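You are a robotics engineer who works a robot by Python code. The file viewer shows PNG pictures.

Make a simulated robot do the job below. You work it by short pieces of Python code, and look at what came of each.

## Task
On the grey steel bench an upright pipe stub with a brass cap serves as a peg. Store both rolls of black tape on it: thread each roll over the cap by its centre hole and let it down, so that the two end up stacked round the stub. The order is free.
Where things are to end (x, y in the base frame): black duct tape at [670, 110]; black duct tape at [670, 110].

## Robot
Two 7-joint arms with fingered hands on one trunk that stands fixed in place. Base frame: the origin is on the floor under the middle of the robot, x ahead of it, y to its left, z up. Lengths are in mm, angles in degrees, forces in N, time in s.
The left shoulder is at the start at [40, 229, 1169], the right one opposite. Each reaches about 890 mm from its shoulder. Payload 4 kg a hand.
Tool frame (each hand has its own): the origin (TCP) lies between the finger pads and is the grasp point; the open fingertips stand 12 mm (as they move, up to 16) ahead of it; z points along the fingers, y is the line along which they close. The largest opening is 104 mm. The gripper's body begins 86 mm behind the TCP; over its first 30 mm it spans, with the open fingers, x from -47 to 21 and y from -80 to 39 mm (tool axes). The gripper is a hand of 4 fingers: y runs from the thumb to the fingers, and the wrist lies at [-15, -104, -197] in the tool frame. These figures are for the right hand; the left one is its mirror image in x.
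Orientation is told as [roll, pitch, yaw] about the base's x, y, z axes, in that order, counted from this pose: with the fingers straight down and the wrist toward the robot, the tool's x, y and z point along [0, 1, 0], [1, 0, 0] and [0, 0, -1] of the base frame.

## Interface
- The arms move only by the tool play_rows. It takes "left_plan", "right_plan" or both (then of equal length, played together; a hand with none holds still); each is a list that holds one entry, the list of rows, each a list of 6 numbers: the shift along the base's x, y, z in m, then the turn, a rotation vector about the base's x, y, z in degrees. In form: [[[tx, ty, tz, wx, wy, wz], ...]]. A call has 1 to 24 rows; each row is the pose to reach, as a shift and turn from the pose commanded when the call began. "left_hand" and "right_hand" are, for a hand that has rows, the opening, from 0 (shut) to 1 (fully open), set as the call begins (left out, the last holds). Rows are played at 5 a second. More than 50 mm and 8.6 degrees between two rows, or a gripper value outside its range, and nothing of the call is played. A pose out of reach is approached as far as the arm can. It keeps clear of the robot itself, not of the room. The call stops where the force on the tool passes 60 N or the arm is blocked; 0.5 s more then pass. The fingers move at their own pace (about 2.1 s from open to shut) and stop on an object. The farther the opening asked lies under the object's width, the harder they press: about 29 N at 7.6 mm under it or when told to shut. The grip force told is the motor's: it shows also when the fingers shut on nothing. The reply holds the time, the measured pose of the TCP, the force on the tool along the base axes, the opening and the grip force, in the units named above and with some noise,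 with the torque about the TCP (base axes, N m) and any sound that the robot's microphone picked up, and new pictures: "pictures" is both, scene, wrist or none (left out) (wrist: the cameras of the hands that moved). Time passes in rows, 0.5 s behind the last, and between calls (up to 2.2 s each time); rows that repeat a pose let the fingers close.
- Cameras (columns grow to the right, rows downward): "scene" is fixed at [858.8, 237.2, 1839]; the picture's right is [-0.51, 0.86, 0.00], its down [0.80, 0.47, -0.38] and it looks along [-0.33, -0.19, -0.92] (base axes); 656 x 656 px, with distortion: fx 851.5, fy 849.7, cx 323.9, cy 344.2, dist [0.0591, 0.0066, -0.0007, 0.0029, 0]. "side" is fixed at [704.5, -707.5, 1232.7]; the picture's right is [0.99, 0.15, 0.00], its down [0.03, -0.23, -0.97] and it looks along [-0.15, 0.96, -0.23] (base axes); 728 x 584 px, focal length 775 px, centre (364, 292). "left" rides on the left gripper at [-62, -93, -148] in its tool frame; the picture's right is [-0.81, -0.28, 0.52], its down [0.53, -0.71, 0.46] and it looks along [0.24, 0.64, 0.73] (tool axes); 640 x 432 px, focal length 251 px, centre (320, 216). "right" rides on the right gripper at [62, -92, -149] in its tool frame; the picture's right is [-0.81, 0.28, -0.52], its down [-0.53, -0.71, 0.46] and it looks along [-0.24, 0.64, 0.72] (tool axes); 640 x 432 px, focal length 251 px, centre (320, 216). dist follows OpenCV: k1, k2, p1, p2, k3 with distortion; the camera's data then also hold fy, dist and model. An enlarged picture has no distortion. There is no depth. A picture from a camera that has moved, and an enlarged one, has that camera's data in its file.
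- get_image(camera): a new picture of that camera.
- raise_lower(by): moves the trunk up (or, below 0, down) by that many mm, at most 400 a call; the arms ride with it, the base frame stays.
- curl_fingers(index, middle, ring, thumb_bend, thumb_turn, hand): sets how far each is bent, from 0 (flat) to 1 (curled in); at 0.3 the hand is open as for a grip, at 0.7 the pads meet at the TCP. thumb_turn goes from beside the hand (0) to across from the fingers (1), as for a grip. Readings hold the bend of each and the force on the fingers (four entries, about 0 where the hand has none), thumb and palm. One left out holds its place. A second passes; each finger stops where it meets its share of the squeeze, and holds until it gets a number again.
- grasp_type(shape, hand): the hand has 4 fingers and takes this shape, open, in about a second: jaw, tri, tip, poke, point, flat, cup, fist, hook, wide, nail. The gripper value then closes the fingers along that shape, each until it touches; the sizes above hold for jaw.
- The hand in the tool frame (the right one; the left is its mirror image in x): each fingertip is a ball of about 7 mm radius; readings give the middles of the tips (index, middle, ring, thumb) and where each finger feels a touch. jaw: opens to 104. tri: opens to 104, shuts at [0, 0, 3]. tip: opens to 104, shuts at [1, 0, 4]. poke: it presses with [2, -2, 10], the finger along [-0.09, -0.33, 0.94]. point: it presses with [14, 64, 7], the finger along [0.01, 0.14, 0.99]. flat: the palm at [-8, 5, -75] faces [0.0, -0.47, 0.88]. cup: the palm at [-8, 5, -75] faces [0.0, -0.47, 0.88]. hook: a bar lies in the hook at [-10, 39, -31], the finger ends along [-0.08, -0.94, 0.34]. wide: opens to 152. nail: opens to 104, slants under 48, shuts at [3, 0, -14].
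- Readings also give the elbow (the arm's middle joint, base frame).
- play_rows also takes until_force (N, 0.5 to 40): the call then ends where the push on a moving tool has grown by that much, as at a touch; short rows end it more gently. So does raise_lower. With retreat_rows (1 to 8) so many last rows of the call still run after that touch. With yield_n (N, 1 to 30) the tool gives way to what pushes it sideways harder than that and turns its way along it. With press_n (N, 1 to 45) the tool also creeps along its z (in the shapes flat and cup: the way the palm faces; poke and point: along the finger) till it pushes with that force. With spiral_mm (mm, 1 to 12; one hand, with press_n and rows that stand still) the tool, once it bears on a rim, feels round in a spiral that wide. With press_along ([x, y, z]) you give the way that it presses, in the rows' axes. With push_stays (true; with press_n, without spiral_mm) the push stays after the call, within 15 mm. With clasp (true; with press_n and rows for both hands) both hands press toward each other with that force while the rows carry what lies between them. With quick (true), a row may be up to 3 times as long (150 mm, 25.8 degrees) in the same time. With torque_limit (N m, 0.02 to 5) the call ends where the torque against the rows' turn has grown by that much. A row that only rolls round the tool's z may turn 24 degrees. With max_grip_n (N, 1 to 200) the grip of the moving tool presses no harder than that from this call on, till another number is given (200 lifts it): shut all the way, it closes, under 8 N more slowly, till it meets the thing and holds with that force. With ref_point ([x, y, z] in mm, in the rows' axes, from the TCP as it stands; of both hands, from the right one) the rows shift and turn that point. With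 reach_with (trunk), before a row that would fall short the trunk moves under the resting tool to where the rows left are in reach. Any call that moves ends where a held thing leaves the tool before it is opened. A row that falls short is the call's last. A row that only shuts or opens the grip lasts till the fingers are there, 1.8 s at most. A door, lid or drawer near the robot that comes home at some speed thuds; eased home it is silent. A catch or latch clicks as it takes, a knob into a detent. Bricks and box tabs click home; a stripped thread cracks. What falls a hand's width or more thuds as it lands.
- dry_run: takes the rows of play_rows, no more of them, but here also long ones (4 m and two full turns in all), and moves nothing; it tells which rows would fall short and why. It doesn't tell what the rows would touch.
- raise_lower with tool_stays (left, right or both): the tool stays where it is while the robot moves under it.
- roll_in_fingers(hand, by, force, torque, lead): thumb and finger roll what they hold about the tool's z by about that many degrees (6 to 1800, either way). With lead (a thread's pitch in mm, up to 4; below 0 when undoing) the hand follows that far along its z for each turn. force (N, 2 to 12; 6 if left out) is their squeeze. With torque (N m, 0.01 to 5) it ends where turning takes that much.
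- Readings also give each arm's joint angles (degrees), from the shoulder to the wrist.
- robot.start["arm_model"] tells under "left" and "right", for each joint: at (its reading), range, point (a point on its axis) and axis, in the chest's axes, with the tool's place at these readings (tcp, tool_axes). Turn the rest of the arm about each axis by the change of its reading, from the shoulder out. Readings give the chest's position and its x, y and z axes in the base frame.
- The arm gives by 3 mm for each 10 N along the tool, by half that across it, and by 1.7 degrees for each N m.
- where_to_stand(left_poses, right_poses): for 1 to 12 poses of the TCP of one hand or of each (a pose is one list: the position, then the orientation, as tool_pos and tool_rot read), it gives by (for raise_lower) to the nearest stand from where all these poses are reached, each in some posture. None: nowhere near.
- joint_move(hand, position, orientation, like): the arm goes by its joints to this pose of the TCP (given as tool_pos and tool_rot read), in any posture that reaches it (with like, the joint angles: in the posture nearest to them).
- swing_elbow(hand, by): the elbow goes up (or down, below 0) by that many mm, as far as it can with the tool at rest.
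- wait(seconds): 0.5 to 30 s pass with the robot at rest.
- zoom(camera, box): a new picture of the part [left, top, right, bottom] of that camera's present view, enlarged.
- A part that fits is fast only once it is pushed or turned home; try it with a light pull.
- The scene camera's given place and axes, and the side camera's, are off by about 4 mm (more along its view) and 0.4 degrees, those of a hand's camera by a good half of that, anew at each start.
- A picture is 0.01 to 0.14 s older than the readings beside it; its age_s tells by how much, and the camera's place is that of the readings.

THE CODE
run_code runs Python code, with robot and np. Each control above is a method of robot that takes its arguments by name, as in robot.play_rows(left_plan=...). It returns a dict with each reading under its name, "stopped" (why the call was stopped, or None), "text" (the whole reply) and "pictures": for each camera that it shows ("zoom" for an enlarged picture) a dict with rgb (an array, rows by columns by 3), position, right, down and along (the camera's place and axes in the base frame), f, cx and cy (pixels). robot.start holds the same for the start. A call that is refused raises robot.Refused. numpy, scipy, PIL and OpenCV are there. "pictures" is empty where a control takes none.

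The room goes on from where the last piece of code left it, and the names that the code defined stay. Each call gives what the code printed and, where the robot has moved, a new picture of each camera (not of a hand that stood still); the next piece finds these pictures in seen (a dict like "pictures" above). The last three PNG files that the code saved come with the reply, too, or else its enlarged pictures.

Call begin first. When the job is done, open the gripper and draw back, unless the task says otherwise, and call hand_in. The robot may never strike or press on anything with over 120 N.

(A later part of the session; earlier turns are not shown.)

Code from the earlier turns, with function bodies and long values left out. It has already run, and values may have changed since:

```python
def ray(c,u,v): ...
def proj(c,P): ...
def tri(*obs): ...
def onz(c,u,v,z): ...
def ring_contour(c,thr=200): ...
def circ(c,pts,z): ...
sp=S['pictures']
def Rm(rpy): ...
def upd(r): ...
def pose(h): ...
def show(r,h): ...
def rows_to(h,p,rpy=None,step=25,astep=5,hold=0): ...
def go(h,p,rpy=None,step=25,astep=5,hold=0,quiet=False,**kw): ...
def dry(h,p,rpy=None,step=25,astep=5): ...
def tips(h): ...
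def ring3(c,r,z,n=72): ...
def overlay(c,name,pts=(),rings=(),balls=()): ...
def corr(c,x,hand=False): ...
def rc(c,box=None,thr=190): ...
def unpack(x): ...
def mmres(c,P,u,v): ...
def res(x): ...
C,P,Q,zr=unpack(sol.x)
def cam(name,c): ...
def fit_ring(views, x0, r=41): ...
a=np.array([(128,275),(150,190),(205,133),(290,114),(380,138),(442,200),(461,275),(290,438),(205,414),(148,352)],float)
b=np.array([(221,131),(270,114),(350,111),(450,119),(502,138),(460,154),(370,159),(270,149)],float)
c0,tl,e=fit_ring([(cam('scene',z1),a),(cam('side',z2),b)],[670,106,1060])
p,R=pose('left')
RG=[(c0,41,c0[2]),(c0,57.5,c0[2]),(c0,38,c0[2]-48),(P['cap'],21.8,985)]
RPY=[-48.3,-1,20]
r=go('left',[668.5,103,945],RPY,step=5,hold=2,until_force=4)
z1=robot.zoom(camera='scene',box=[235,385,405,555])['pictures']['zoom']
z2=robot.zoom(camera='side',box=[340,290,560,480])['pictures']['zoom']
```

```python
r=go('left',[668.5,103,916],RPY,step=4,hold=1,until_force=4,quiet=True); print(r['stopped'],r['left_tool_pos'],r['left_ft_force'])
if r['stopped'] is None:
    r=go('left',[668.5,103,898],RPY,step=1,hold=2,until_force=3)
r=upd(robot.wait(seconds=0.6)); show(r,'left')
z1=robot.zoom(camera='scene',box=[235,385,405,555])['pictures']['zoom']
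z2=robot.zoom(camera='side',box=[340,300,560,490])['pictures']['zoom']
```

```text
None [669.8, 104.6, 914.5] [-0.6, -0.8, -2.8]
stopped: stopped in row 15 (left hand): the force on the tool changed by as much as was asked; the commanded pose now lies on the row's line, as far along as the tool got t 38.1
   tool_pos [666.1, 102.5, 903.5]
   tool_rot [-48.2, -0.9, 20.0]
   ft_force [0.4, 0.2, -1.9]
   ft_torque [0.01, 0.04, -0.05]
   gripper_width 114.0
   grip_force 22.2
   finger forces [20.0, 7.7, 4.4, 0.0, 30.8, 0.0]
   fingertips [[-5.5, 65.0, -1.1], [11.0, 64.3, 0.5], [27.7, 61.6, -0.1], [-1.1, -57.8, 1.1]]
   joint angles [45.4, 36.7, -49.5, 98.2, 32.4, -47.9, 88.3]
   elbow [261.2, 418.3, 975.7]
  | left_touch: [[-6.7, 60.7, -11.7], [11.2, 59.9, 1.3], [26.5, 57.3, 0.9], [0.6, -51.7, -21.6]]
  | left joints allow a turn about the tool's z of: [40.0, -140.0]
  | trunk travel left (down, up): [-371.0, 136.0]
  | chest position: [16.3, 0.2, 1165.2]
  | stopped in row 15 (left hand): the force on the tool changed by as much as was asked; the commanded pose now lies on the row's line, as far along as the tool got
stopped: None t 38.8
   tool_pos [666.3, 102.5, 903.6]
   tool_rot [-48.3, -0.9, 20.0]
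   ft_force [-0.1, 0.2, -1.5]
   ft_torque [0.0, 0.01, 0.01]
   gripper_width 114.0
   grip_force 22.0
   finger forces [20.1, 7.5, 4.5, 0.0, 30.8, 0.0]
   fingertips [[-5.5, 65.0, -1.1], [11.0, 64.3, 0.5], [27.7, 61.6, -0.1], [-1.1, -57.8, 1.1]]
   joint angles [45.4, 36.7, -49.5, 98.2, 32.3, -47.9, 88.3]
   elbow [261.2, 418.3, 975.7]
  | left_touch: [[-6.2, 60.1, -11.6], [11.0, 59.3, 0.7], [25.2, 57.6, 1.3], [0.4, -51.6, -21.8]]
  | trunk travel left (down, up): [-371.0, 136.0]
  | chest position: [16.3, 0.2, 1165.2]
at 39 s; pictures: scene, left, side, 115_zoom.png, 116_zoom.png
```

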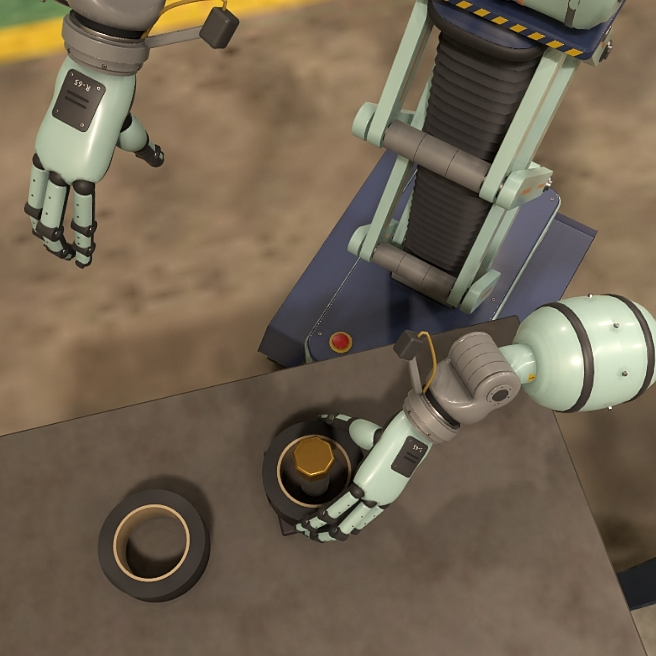

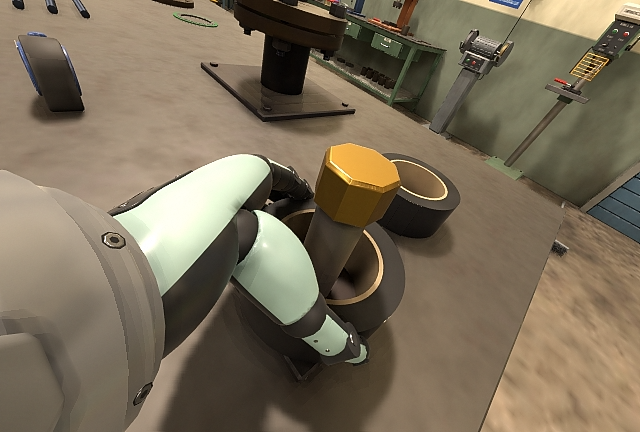

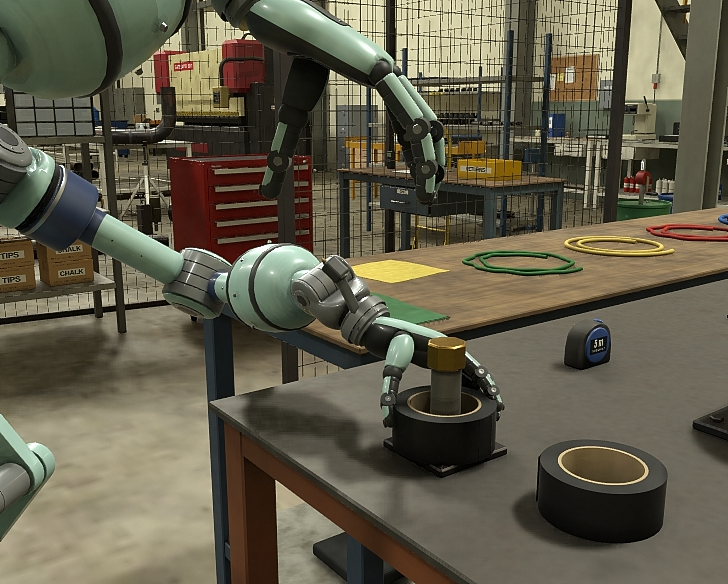

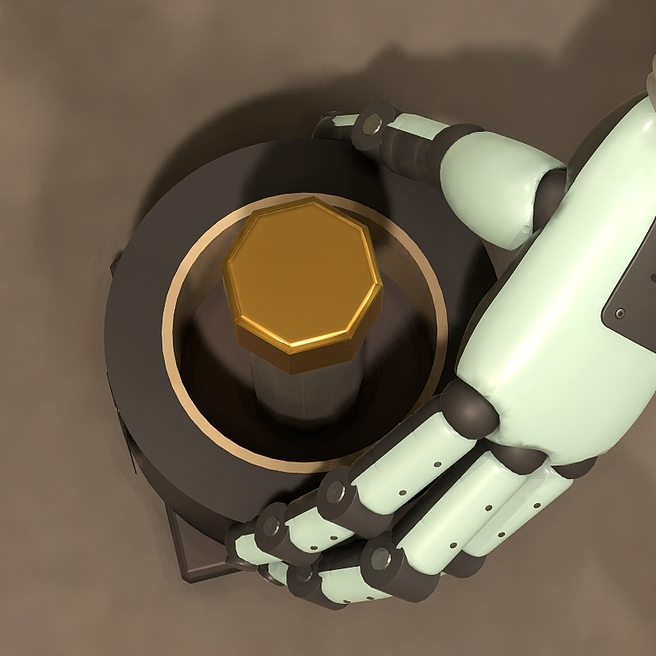

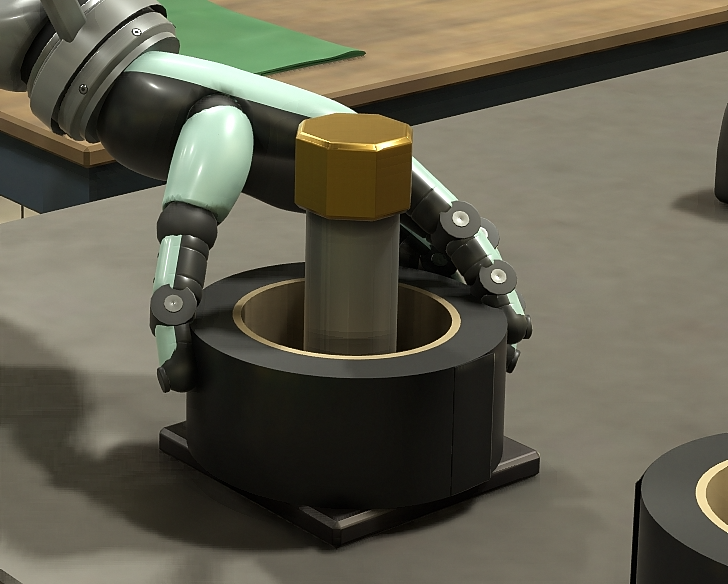

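```python
r=upd(robot.play_rows(left_plan=[[[0,0,-0.0008,0,0,0]]*3])); print(r['left_ft_force'])
r=upd(robot.play_rows(left_plan=[[[0]*6]*8],left_hand=0.97)); show(r,'left')
p,R=pose('left')
if r['left_gripper_width']>140:
    r=go('left',p+np.array([-17,47,70]),None,step=6,until_force=5,quiet=True); print(r['stopped'])
    if r['stopped'] is None:
        r=go('left',[600,220,1070],None,step=15,quiet=True); print(r['stopped'])
        r=go('left',[480,320,1120],[-40,0,20],step=20,hold=1)
z1=robot.zoom(camera='scene',box=[235,385,405,555])['pictures']['zoom']
z2=robot.zoom(camera='side',box=[340,300,560,490])['pictures']['zoom']
```

```text
[0.4, -1.3, -0.5]
stopped: None t 42.2
   tool_pos [668.2, 102.8, 903.4]
   tool_rot [-48.3, -1.0, 19.9]
   ft_force [0.0, -0.2, -0.7]
   ft_torque [-0.02, 0.02, -0.01]
   gripper_width 148.3
   grip_force 0.0
   finger forces [0.1, 0.0, 0.0, 0.0, 0.0, 0.0]
   fingertips [[-5.5, 80.0, -13.1], [10.5, 81.3, -12.7], [26.4, 80.4, -14.8], [0.2, -81.2, -13.0]]
   joint angles [45.3, 36.6, -49.5, 97.9, 32.2, -47.6, 88.2]
   elbow [260.1, 416.7, 975.3]
  | left joints allow a turn about the tool's z of: [40.0, -140.0]
  | trunk travel left (down, up): [-371.0, 136.0]
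  | chest position: [16.1, 0.2, 1165.2]
None
None
stopped: None t 51.9
   tool_pos [479.1, 318.7, 1121.4]
   tool_rot [-39.9, 0.1, 20.3]
   ft_force [-0.4, -0.6, -1.0]
   ft_torque [0.0, -0.01, 0.02]
   gripper_width 148.3
   grip_force 0.1
   finger forces [0.0, 0.0, 0.0, 0.0, 0.0, 0.1]
   fingertips [[-5.5, 80.0, -13.1], [10.5, 81.3, -12.7], [26.4, 80.4, -14.8], [0.2, -81.2, -13.0]]
   joint angles [49.2, 92.6, -30.2, 127.4, 86.0, -53.6, 75.2]
   elbow [57.3, 570.2, 1184.6]
  | left joints allow a turn about the tool's z of: [220.0, -120.0]
  | trunk travel left (down, up): [-371.0, 136.0]
  | chest position: [15.3, -0.5, 1164.6]
at 52 s; pictures: scene, left, side, 123_zoom.png, 124_zoom.png
```

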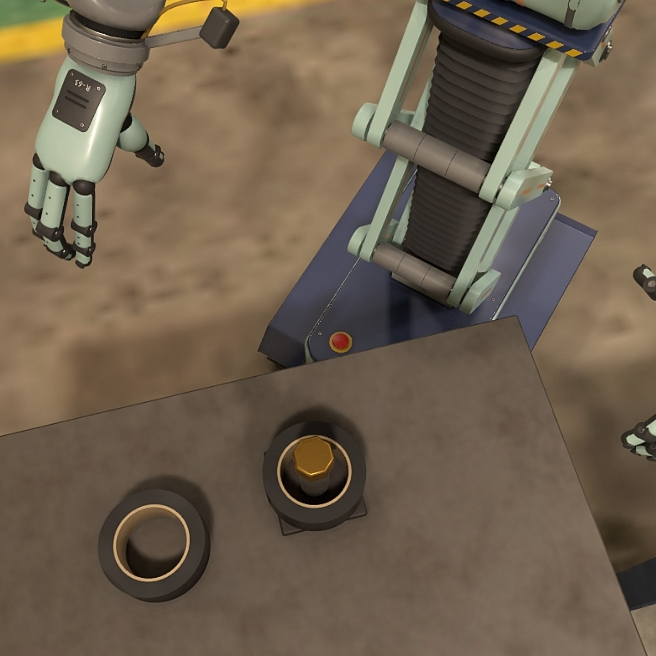

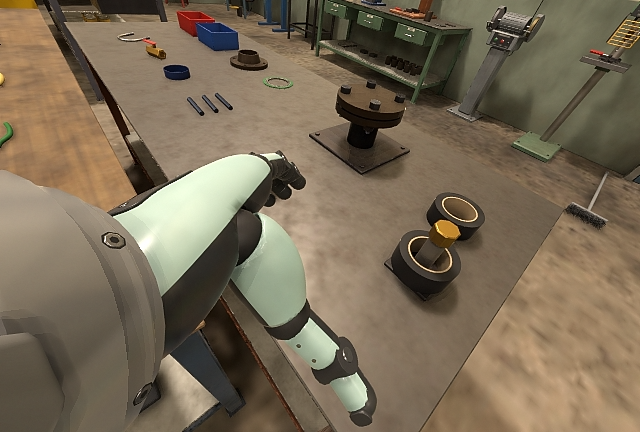

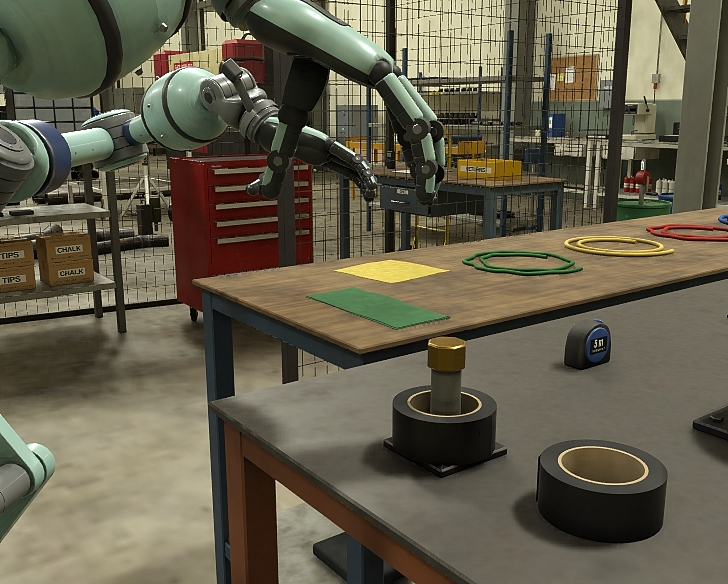

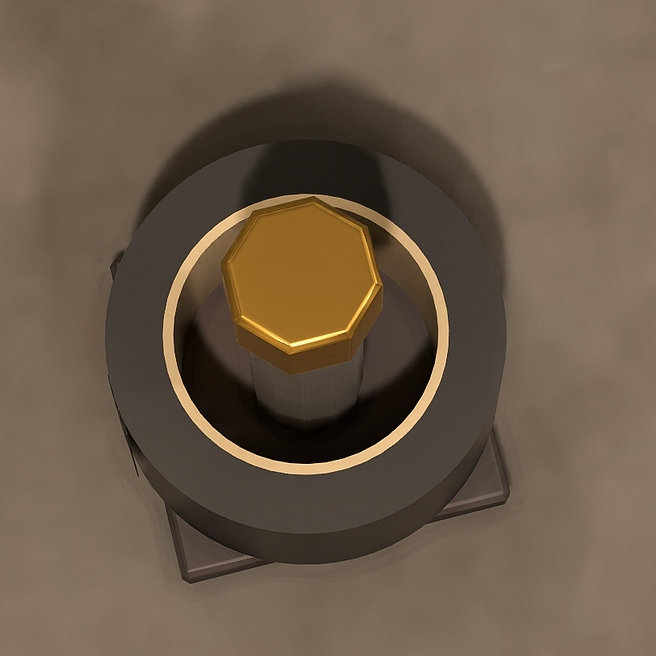

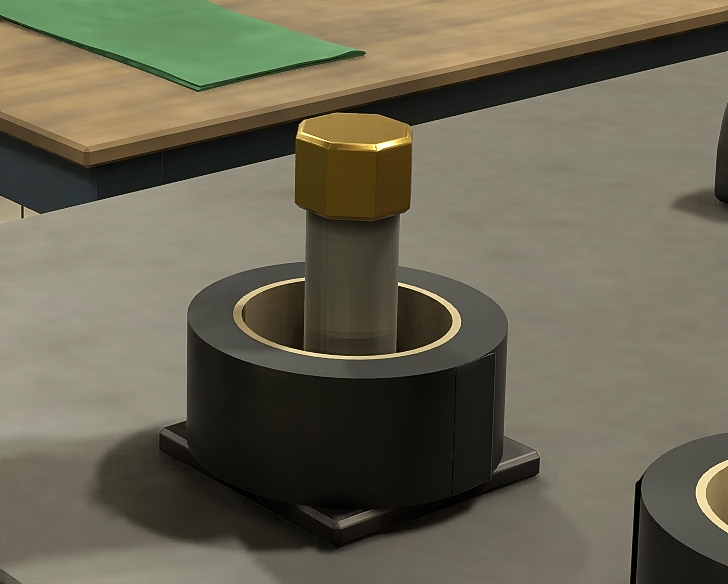

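```python
cB,tl,e=fit_ring([(cam('scene',z1),np.array([(163,332),(185,255),(240,206),(385,215),(430,265),(449,335),(410,430),(305,475),(205,432)],float)),(cam('side',z2),rc(z2,(225,270,300,365),190)[:0].reshape(0,2) if False else np.array([(232,313),(260,288),(300,278),(430,293),(462,323),(425,351),(350,360),(270,344)],float))],[670,106,916]); print(cB,tl,e)
for roll in (50,55,60,65):
  for yaw in (-50,-40,-30,-20):
    ap=np.array([-np.sin(np.radians(yaw)),np.cos(np.radians(yaw))])
    g=Q['A']+4*ap
    a=robot.where_to_stand(right_poses=[[g[0],g[1],893,roll,0,yaw]])['by']
    b=robot.where_to_stand(right_poses=[[g[0],g[1],893,roll,0,yaw],[g[0],g[1],960,roll,0,yaw],[673,109,1045,roll,0,yaw],[673,109,950,roll,0,yaw]])['by']
    print(roll,yaw,a,b)
```

```text
[669.64 105.34 916.7 ] [0.57 0.35] 0.6761184351850665
50 -50 None None
50 -40 -200.0 None
50 -30 None None
50 -20 None None
55 -50 -100.0 -100.0
55 -40 -100.0 -100.0
55 -30 -100.0 -100.0
55 -20 None None
60 -50 -200.0 -100.0
60 -40 -200.0 -100.0
60 -30 -200.0 -100.0
60 -20 None None
65 -50 -200.0 -100.0
65 -40 -200.0 -100.0
65 -30 -200.0 -100.0
65 -20 None None
at 52 s; pictures: scene, side
```

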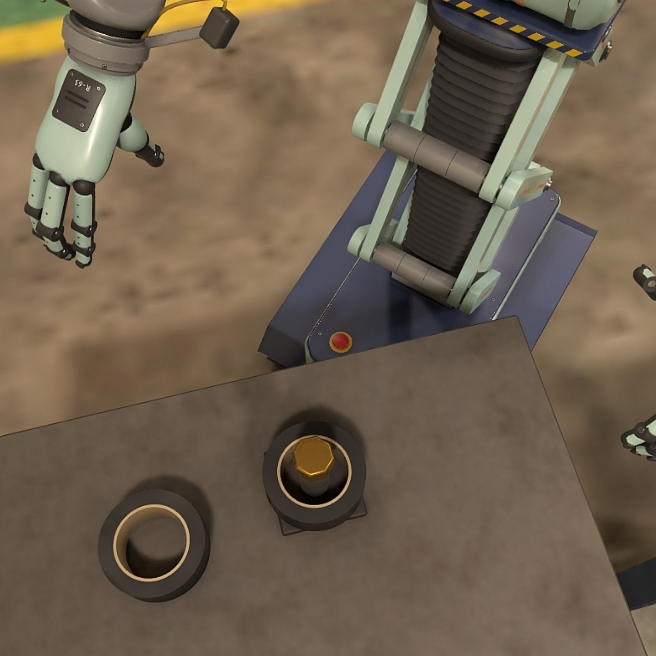

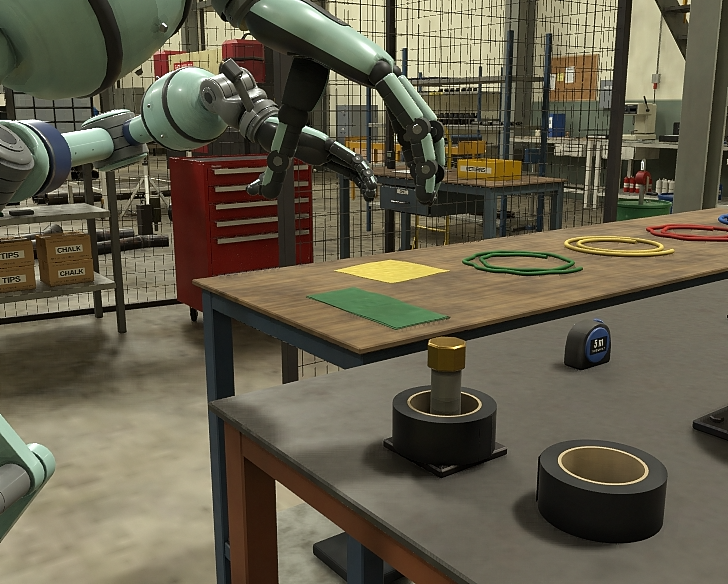

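```python
r=upd(robot.grasp_type(shape='wide',hand='right'))
r=upd(robot.raise_lower(by=-125)); show(r,'right'); print(r['left_tool_pos'],r['left_elbow'])
RR=[55,0,-40]
dry('right',[740,-60,1060],RR)
dry('right',[828,-3.5,980],RR)
dry('right',[828,-3.5,893],RR)
```

```text
stopped: None t 54.9
   tool_pos [604.8, -136.6, 1056.4]
   tool_rot [-0.1, 0.1, 0.0]
   ft_force [-0.9, 0.1, -0.5]
   ft_torque [0.01, -0.05, -0.02]
   gripper_width 152.1
   grip_force 0.1
   finger forces [0.0, 0.1, 0.1, 0.0, 0.0, 0.0]
   fingertips [[6.5, 83.5, -15.0], [-11.4, 83.5, -12.7], [-27.3, 83.0, -16.7], [-0.6, -82.7, -16.2]]
   joint angles [95.6, 30.2, -59.9, 92.4, -117.6, 102.3, -128.2]
   elbow [346.7, -382.1, 1086.9]
  | trunk travel left (down, up): [-246.0, 261.0]
  | chest position: [13.1, 0.2, 1043.2]
[479.0, 317.9, 997.1] [58.2, 572.3, 1059.6]
every row is in reach
right fingertips at the last pose, as now bent (base frame): [[797.0, -121.0, 1073.0], [792.0, -127.0, 1058.0], [783.0, -137.0, 1046.0], [667.0, -17.0, 1068.0]]
every row is in reach
right fingertips at the last pose, as now bent (base frame): [[885.0, -64.0, 993.0], [880.0, -71.0, 978.0], [871.0, -81.0, 966.0], [755.0, 40.0, 988.0]]
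every row is in reach
right fingertips at the last pose, as now bent (base frame): [[885.0, -64.0, 906.0], [880.0, -71.0, 891.0], [871.0, -81.0, 879.0], [755.0, 40.0, 901.0]]
at 55 s; pictures: scene, right, left, side
```

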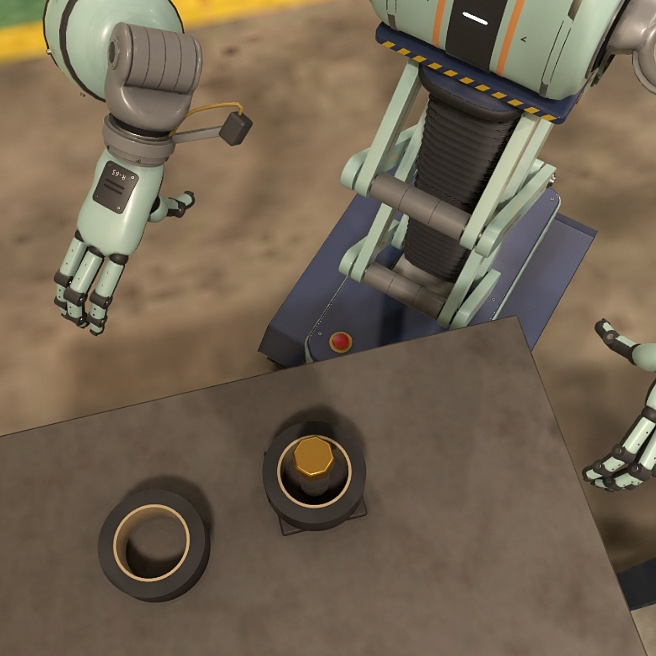

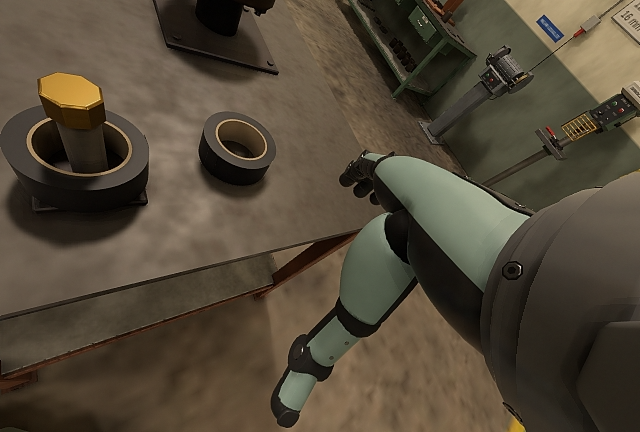

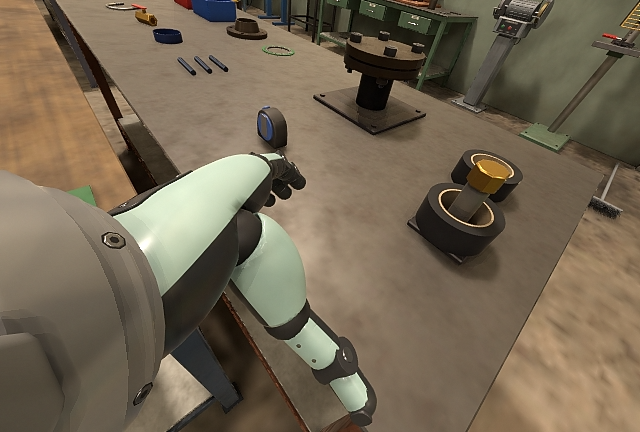

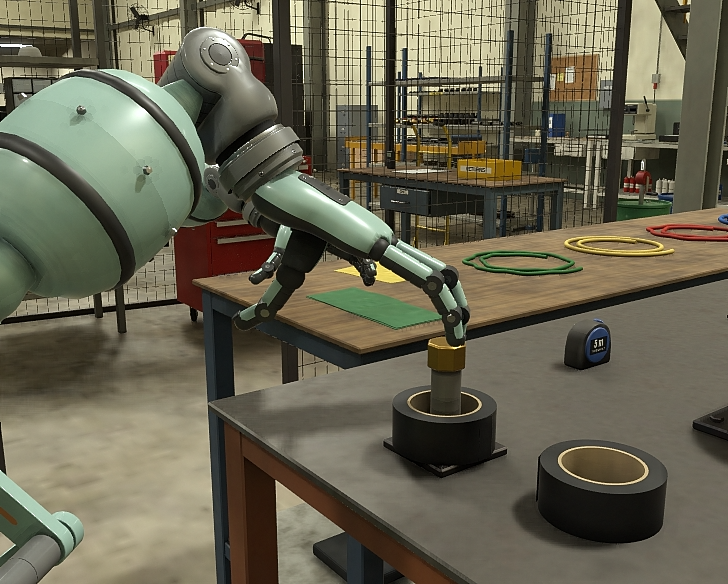

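```python
r=go('right',[740,-70,1060],RR,step=15,astep=4,quiet=True); print(r['stopped'],r['right_tool_pos'],r['right_tool_rot'],r['right_elbow'])
r=go('right',[828,-3.5,965],RR,step=10,hold=3)
z1=robot.zoom(camera='scene',box=[65,445,255,635])['pictures']['zoom']
z2=robot.zoom(camera='side',box=[480,350,728,560])['pictures']['zoom']
z3=robot.zoom(camera='right',box=[180,170,450,400])['pictures']['zoom']
RG=[(Q['A'],41,906.6),(Q['A'],57.5,906.6)]
T=tips('right')
overlay(cam('scene',z1),'o1.png',balls=T,rings=RG);overlay(cam('side',z2),'o2.png',balls=T,rings=RG);overlay(cam('right',z3),'o3.png',balls=T,rings=RG)
```

```text
None [738.2, -69.8, 1058.3] [54.4, -0.2, -40.3] [364.0, -341.4, 1003.3]
stopped: None t 63.2
   tool_pos [828.1, -2.9, 966.5]
   tool_rot [55.3, 0.3, -40.1]
   ft_force [0.1, -0.9, -0.2]
   ft_torque [0.0, -0.01, 0.0]
   gripper_width 152.1
   grip_force 0.1
   finger forces [0.1, 0.0, 0.0, 0.1, 0.0, 0.1]
   fingertips [[6.5, 83.5, -15.0], [-11.4, 83.5, -12.7], [-27.3, 83.0, -16.7], [-0.6, -82.7, -16.2]]
   joint angles [82.6, 10.0, -67.2, 57.7, -149.6, 53.8, -66.7]
   elbow [384.5, -261.2, 1007.8]
  | right joints allow a turn about the tool's z of: [30.0, -90.0]
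  | trunk travel left (down, up): [-246.0, 261.0]
  | chest position: [14.0, -1.1, 1042.0]
at 63 s; pictures: scene, right, side, o1.png, o2.png, o3.png
```

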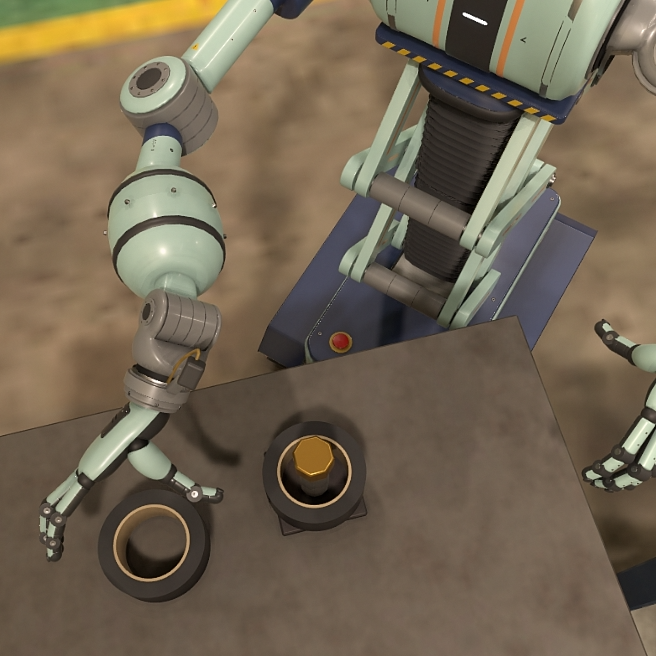

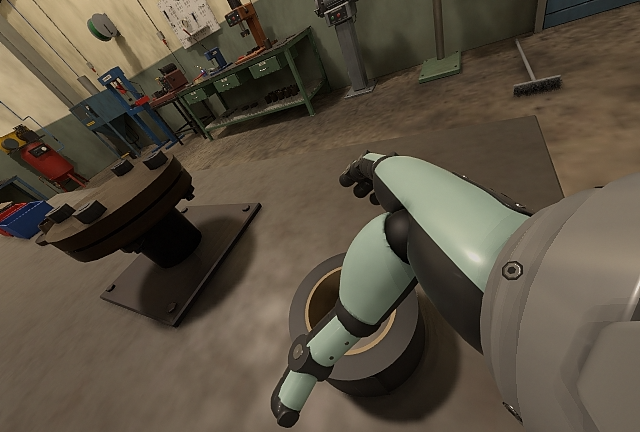

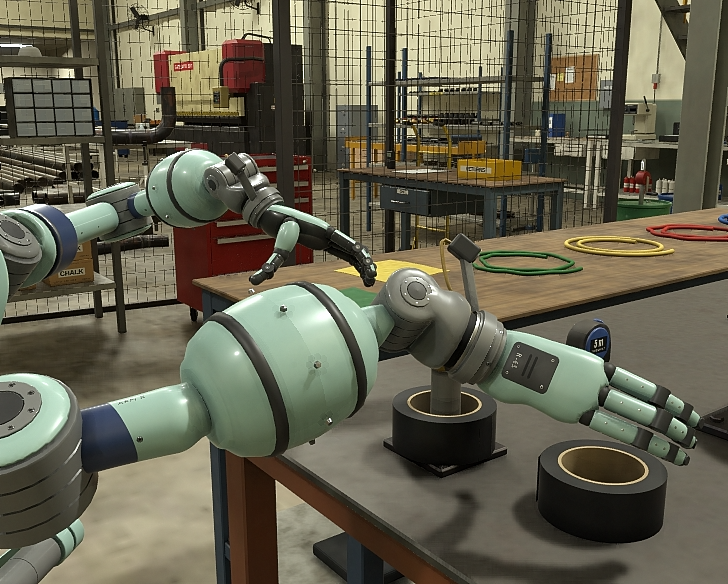

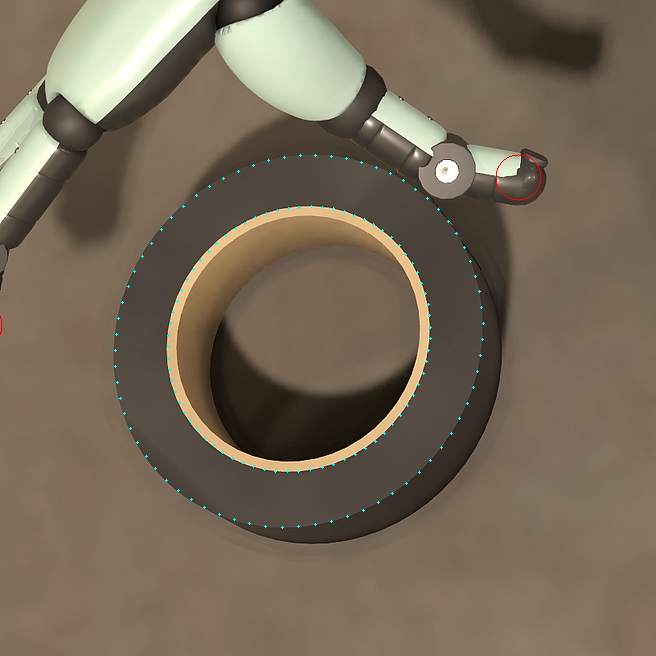

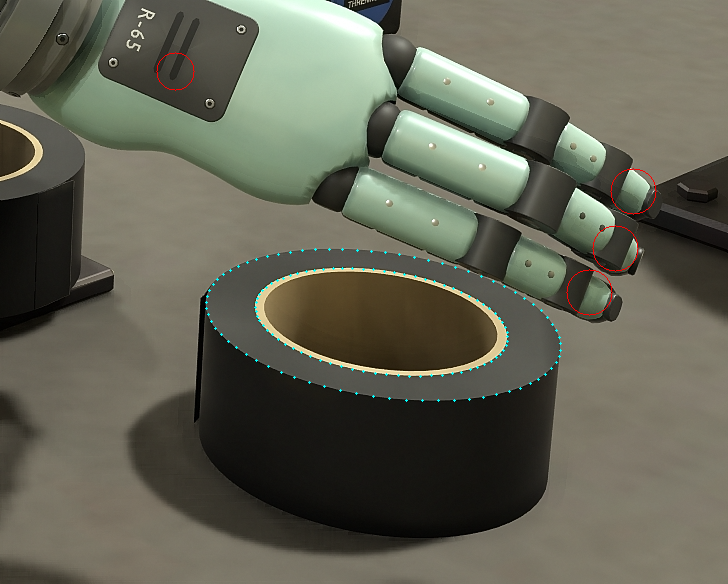

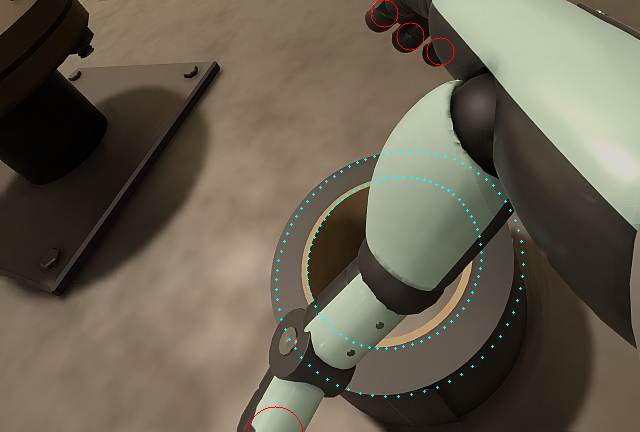

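```python
r=go('right',[828.5,-3,905],RR,step=5,hold=1,until_force=6,quiet=True); print(r['stopped'],r['right_tool_pos'])
if r['stopped'] is None:
    r=go('right',[828.5,-3,893],RR,step=3,hold=3,until_force=6)
print(tips('right'))
z1=robot.zoom(camera='scene',box=[45,445,245,645])['pictures']['zoom']
z2=robot.zoom(camera='side',box=[480,380,728,580])['pictures']['zoom']
```

```text
None [829.8, -3.9, 905.0]
stopped: None t 68.3
   tool_pos [828.6, -3.3, 892.7]
   tool_rot [55.1, -0.2, -39.6]
   ft_force [-0.7, 0.2, 1.4]
   ft_torque [0.0, 0.11, -0.01]
   gripper_width 152.1
   grip_force 0.1
   finger forces [0.1, 0.0, 0.0, 0.0, 1.7, 0.0]
   fingertips [[6.5, 83.5, -15.0], [-11.4, 83.5, -12.7], [-27.3, 83.0, -16.7], [-0.1, -84.4, -14.8]]
   joint angles [80.5, 11.5, -78.4, 57.4, -151.3, 46.2, -56.9]
   elbow [379.7, -268.5, 989.3]
  | right_touch: [-, -, -, [-5.9, -49.7, -36.3]]
  | right joints allow a turn about the tool's z of: [40.0, -20.0]
  | trunk travel left (down, up): [-246.0, 261.0]
  | chest position: [13.8, -1.2, 1042.3]
[[887.43 -63.11 906.9 ]
 [882.15 -69.58 890.91]
 [873.9  -78.82 880.15]
 [755.77  41.12 900.79]]
at 68 s; pictures: scene, right, side, 173_zoom.png, 174_zoom.png
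```

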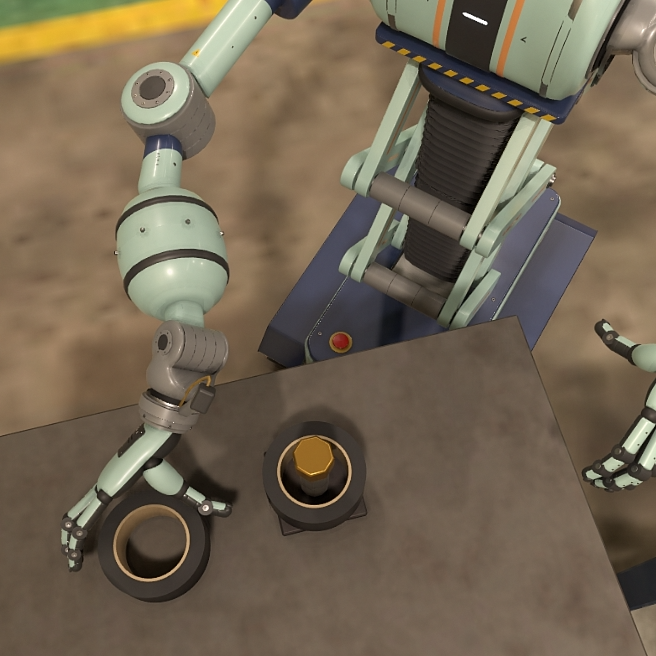

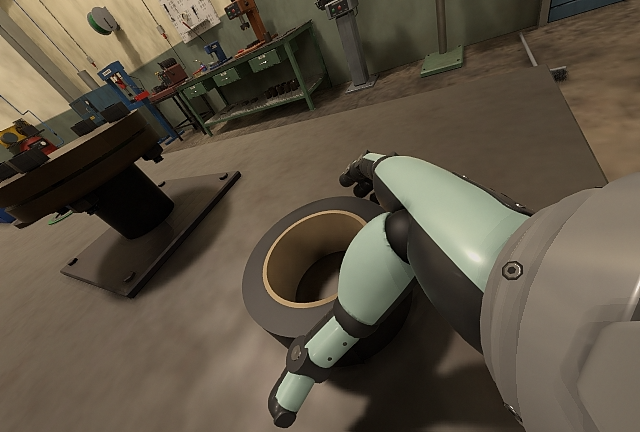

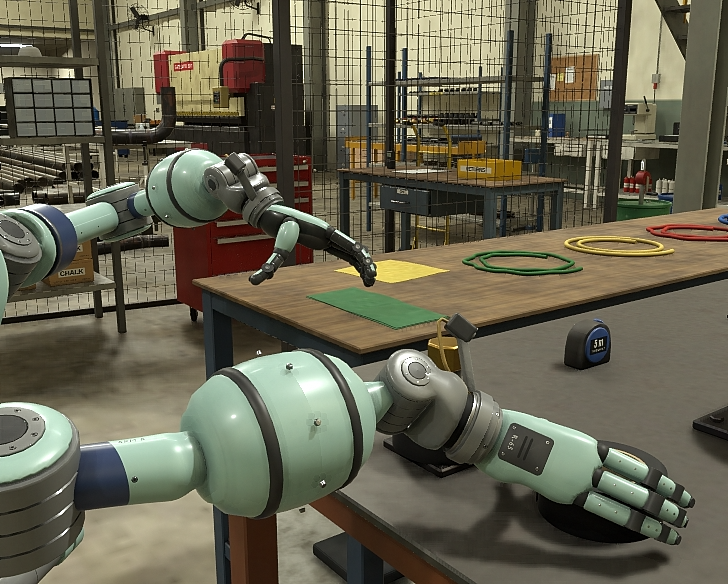

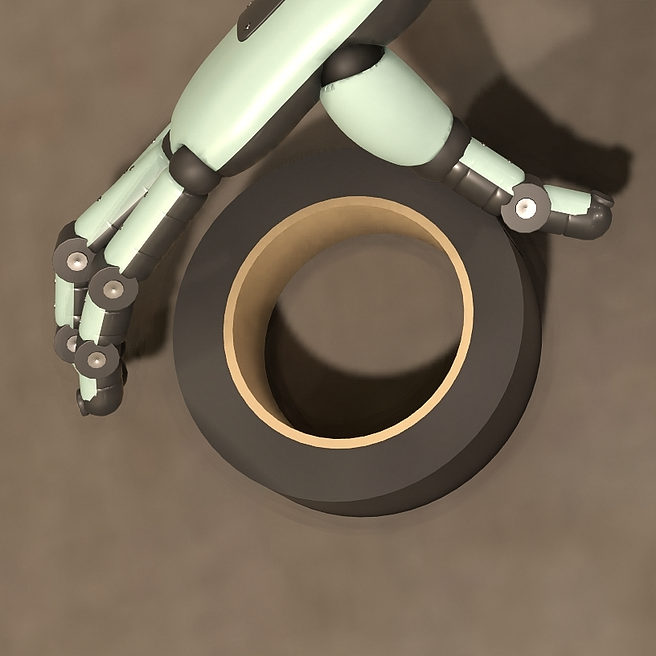

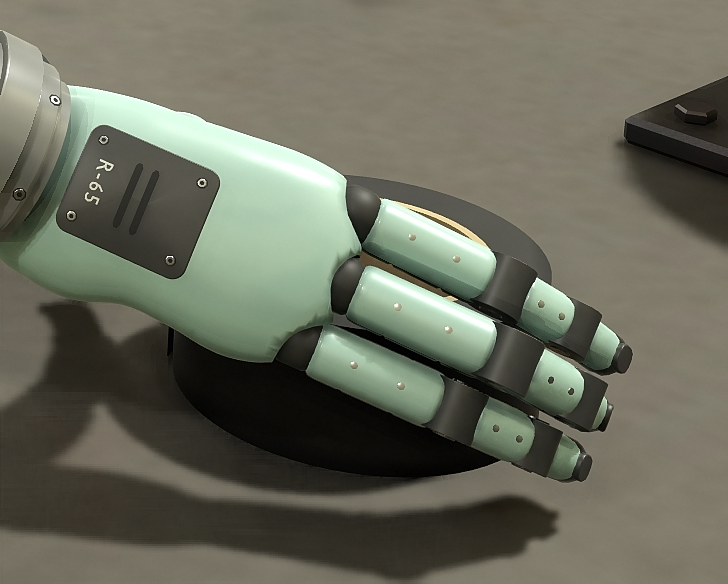

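```python
r=go('right',[825.8,0,893.5],RR,step=2,hold=2,quiet=True); print(r['right_tool_pos'],r['right_finger forces'])
r=upd(robot.play_rows(right_plan=[[[0]*6]*6],right_hand=0.84,max_grip_n=22)); print(r['stopped'],r['right_finger forces'],r['right_gripper_width'])
r=upd(robot.play_rows(right_plan=[[[0]*6]*10],right_hand=0.55,max_grip_n=22)); show(r,'right')
r=upd(robot.wait(seconds=1)); show(r,'right')
z1=robot.zoom(camera='scene',box=[45,445,245,645])['pictures']['zoom']
z2=robot.zoom(camera='side',box=[480,380,728,580])['pictures']['zoom']
```

```text
[826.0, 0.4, 893.5] [0.0, 0.0, 0.0, 0.1, 0.0, 0.1]
None [0.1, 0.0, 0.0, 0.0, 0.7, 0.0] 140.9
stopped: None t 82.7
   tool_pos [825.9, 0.6, 893.8]
   tool_rot [54.5, 0.0, -40.2]
   ft_force [-0.1, 0.4, -0.1]
   ft_torque [0.0, 0.03, -0.07]
   gripper_width 140.9
   grip_force 4.9
   finger forces [0.0, 0.0, 0.1, 0.1, 0.7, 0.0]
   fingertips [[6.2, 73.3, -8.3], [-10.6, 75.3, -7.0], [-27.0, 71.5, -6.9], [0.6, -73.5, -6.9]]
   joint angles [80.8, 11.0, -78.4, 57.6, -151.2, 47.7, -56.5]
   elbow [378.7, -263.2, 990.4]
  | right_touch: [-, -, -, [-5.9, -45.0, -35.0]]
  | right joints allow a turn about the tool's z of: [40.0, -20.0]
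  | trunk travel left (down, up): [-246.0, 261.0]
  | chest position: [13.9, -1.1, 1042.3]
stopped: None t 83.8
   tool_pos [825.9, 0.6, 893.8]
   tool_rot [54.5, 0.0, -40.2]
   ft_force [-0.9, 1.1, 0.1]
   ft_torque [0.0, 0.01, -0.01]
   gripper_width 140.9
   grip_force 5.5
   finger forces [0.0, 0.0, 0.0, 0.1, 0.8, 0.0]
   fingertips [[6.2, 73.3, -8.3], [-10.6, 75.3, -7.0], [-27.0, 71.5, -6.9], [0.6, -73.5, -6.9]]
   joint angles [80.8, 11.0, -78.5, 57.6, -151.2, 47.7, -56.5]
   elbow [378.7, -263.2, 990.4]
  | right_touch: [-, -, -, [-6.5, -44.6, -33.8]]
  | trunk travel left (down, up): [-246.0, 261.0]
  | chest position: [13.9, -1.1, 1042.3]
at 84 s; pictures: scene, right, side, 180_zoom.png, 181_zoom.png
```

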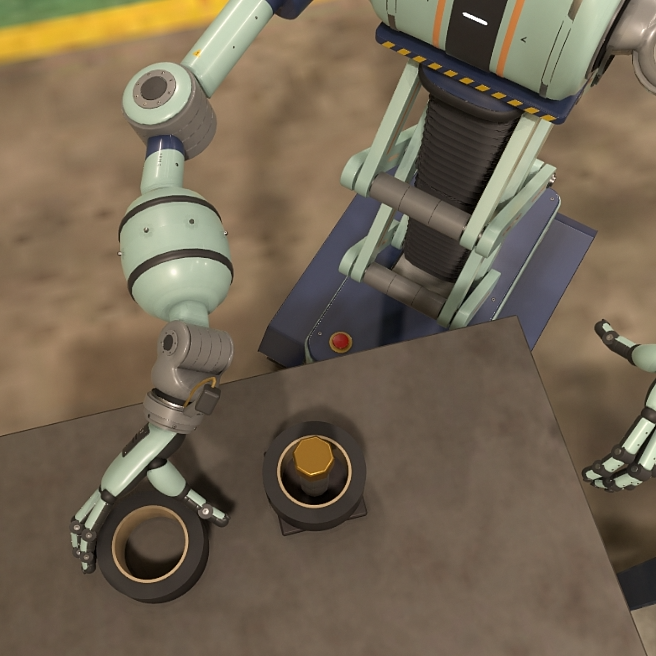

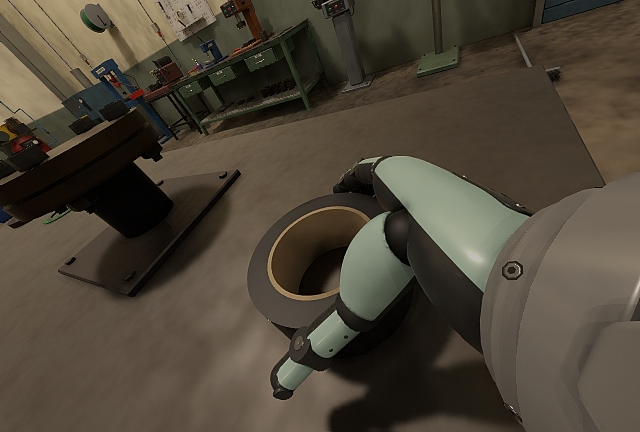

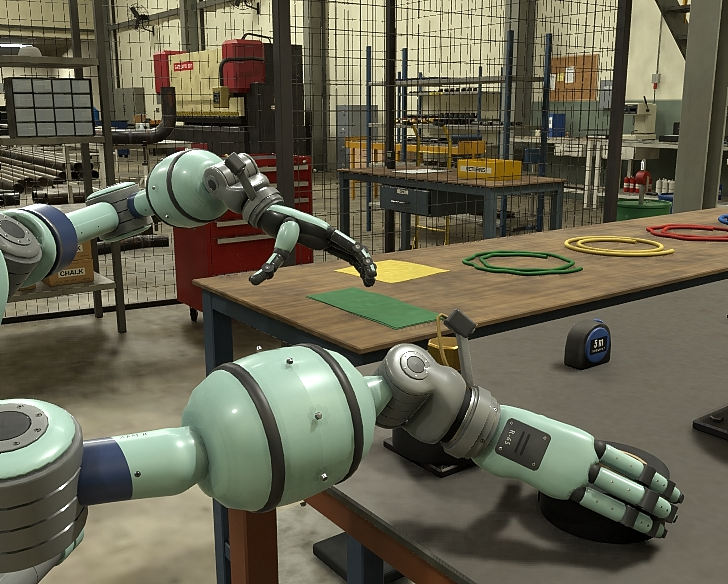

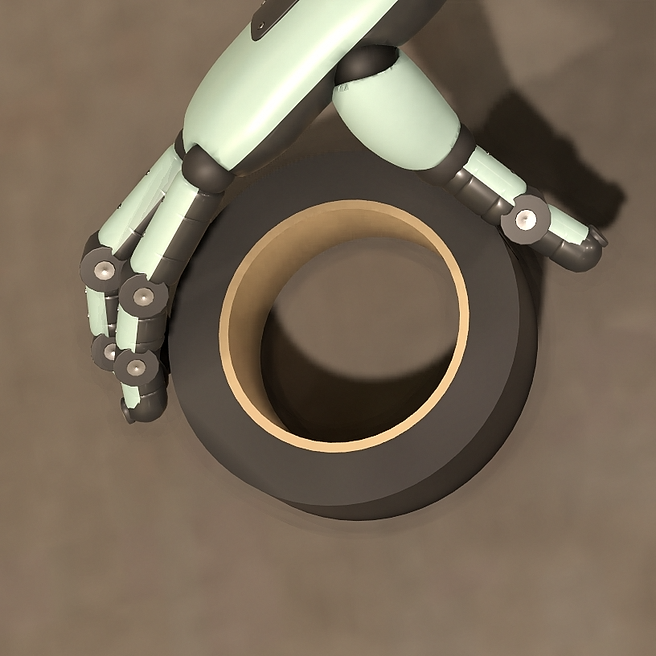

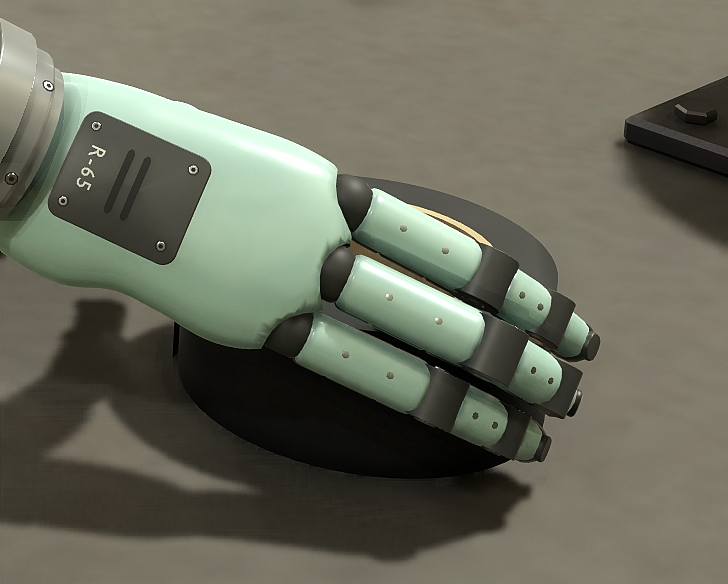

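```python
r=upd(robot.play_rows(right_plan=[[[0,0,0.002*i,0,0,0] for i in range(1,7)]],right_hand=1.0)); show(r,'right')
z1=robot.zoom(camera='scene',box=[45,445,245,645])['pictures']['zoom']
cA=circ(cam('scene',z1),rc(z1,(200,180,490,470),180),906.6); print(cA)
for roll in (50,47,44):
    print(roll); dry('right',[828,-3.5,894],[roll,0,-40],step=3,astep=1)
    dry('right',[828,-3.5,930],[roll,0,-40],step=3,astep=1)
```

```text
stopped: None t 87.6
   tool_pos [825.3, 0.6, 904.9]
   tool_rot [54.6, 0.0, -40.1]
   ft_force [0.5, 0.1, -0.2]
   ft_torque [0.01, 0.02, -0.01]
   gripper_width 151.7
   grip_force 0.1
   finger forces [0.1, 0.1, 0.1, 0.0, 0.1, 0.1]
   fingertips [[6.6, 82.3, -14.2], [-10.3, 83.2, -13.3], [-27.9, 84.7, -17.4], [-0.2, -84.5, -14.9]]
   joint angles [81.7, 11.2, -78.2, 58.2, -150.2, 48.5, -57.2]
   elbow [381.0, -265.7, 997.4]
  | right joints allow a turn about the tool's z of: [40.0, -20.0]
  | trunk travel left (down, up): [-246.0, 261.0]
  | chest position: [14.1, -1.1, 1042.3]
(array([826.94,  -7.36]), np.float64(40.99863176193225), np.float64(0.0166296091142226))
50
every row is in reach
right fingertips at the last pose, as now bent (base frame): [[886.0, -62.0, 908.0], [880.0, -71.0, 895.0], [872.0, -82.0, 884.0], [756.0, 41.0, 904.0]]
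every row is in reach
right fingertips at the last pose, as now bent (base frame): [[886.0, -62.0, 944.0], [880.0, -71.0, 931.0], [872.0, -82.0, 920.0], [756.0, 41.0, 940.0]]
47
every row is in reach
right fingertips at the last pose, as now bent (base frame): [[887.0, -62.0, 909.0], [880.0, -71.0, 896.0], [872.0, -82.0, 886.0], [757.0, 41.0, 904.0]]
every row is in reach
right fingertips at the last pose, as now bent (base frame): [[887.0, -62.0, 945.0], [880.0, -71.0, 932.0], [872.0, -82.0, 922.0], [757.0, 41.0, 940.0]]
44
every row is in reach
right fingertips at the last pose, as now bent (base frame): [[887.0, -61.0, 909.0], [880.0, -71.0, 897.0], [872.0, -83.0, 887.0], [757.0, 42.0, 905.0]]
every row is in reach
right fingertips at the last pose, as now bent (base frame): [[887.0, -61.0, 945.0], [880.0, -71.0, 933.0], [872.0, -83.0, 923.0], [757.0, 42.0, 941.0]]
at 88 s; pictures: scene, right, side, 184_zoom.png
```

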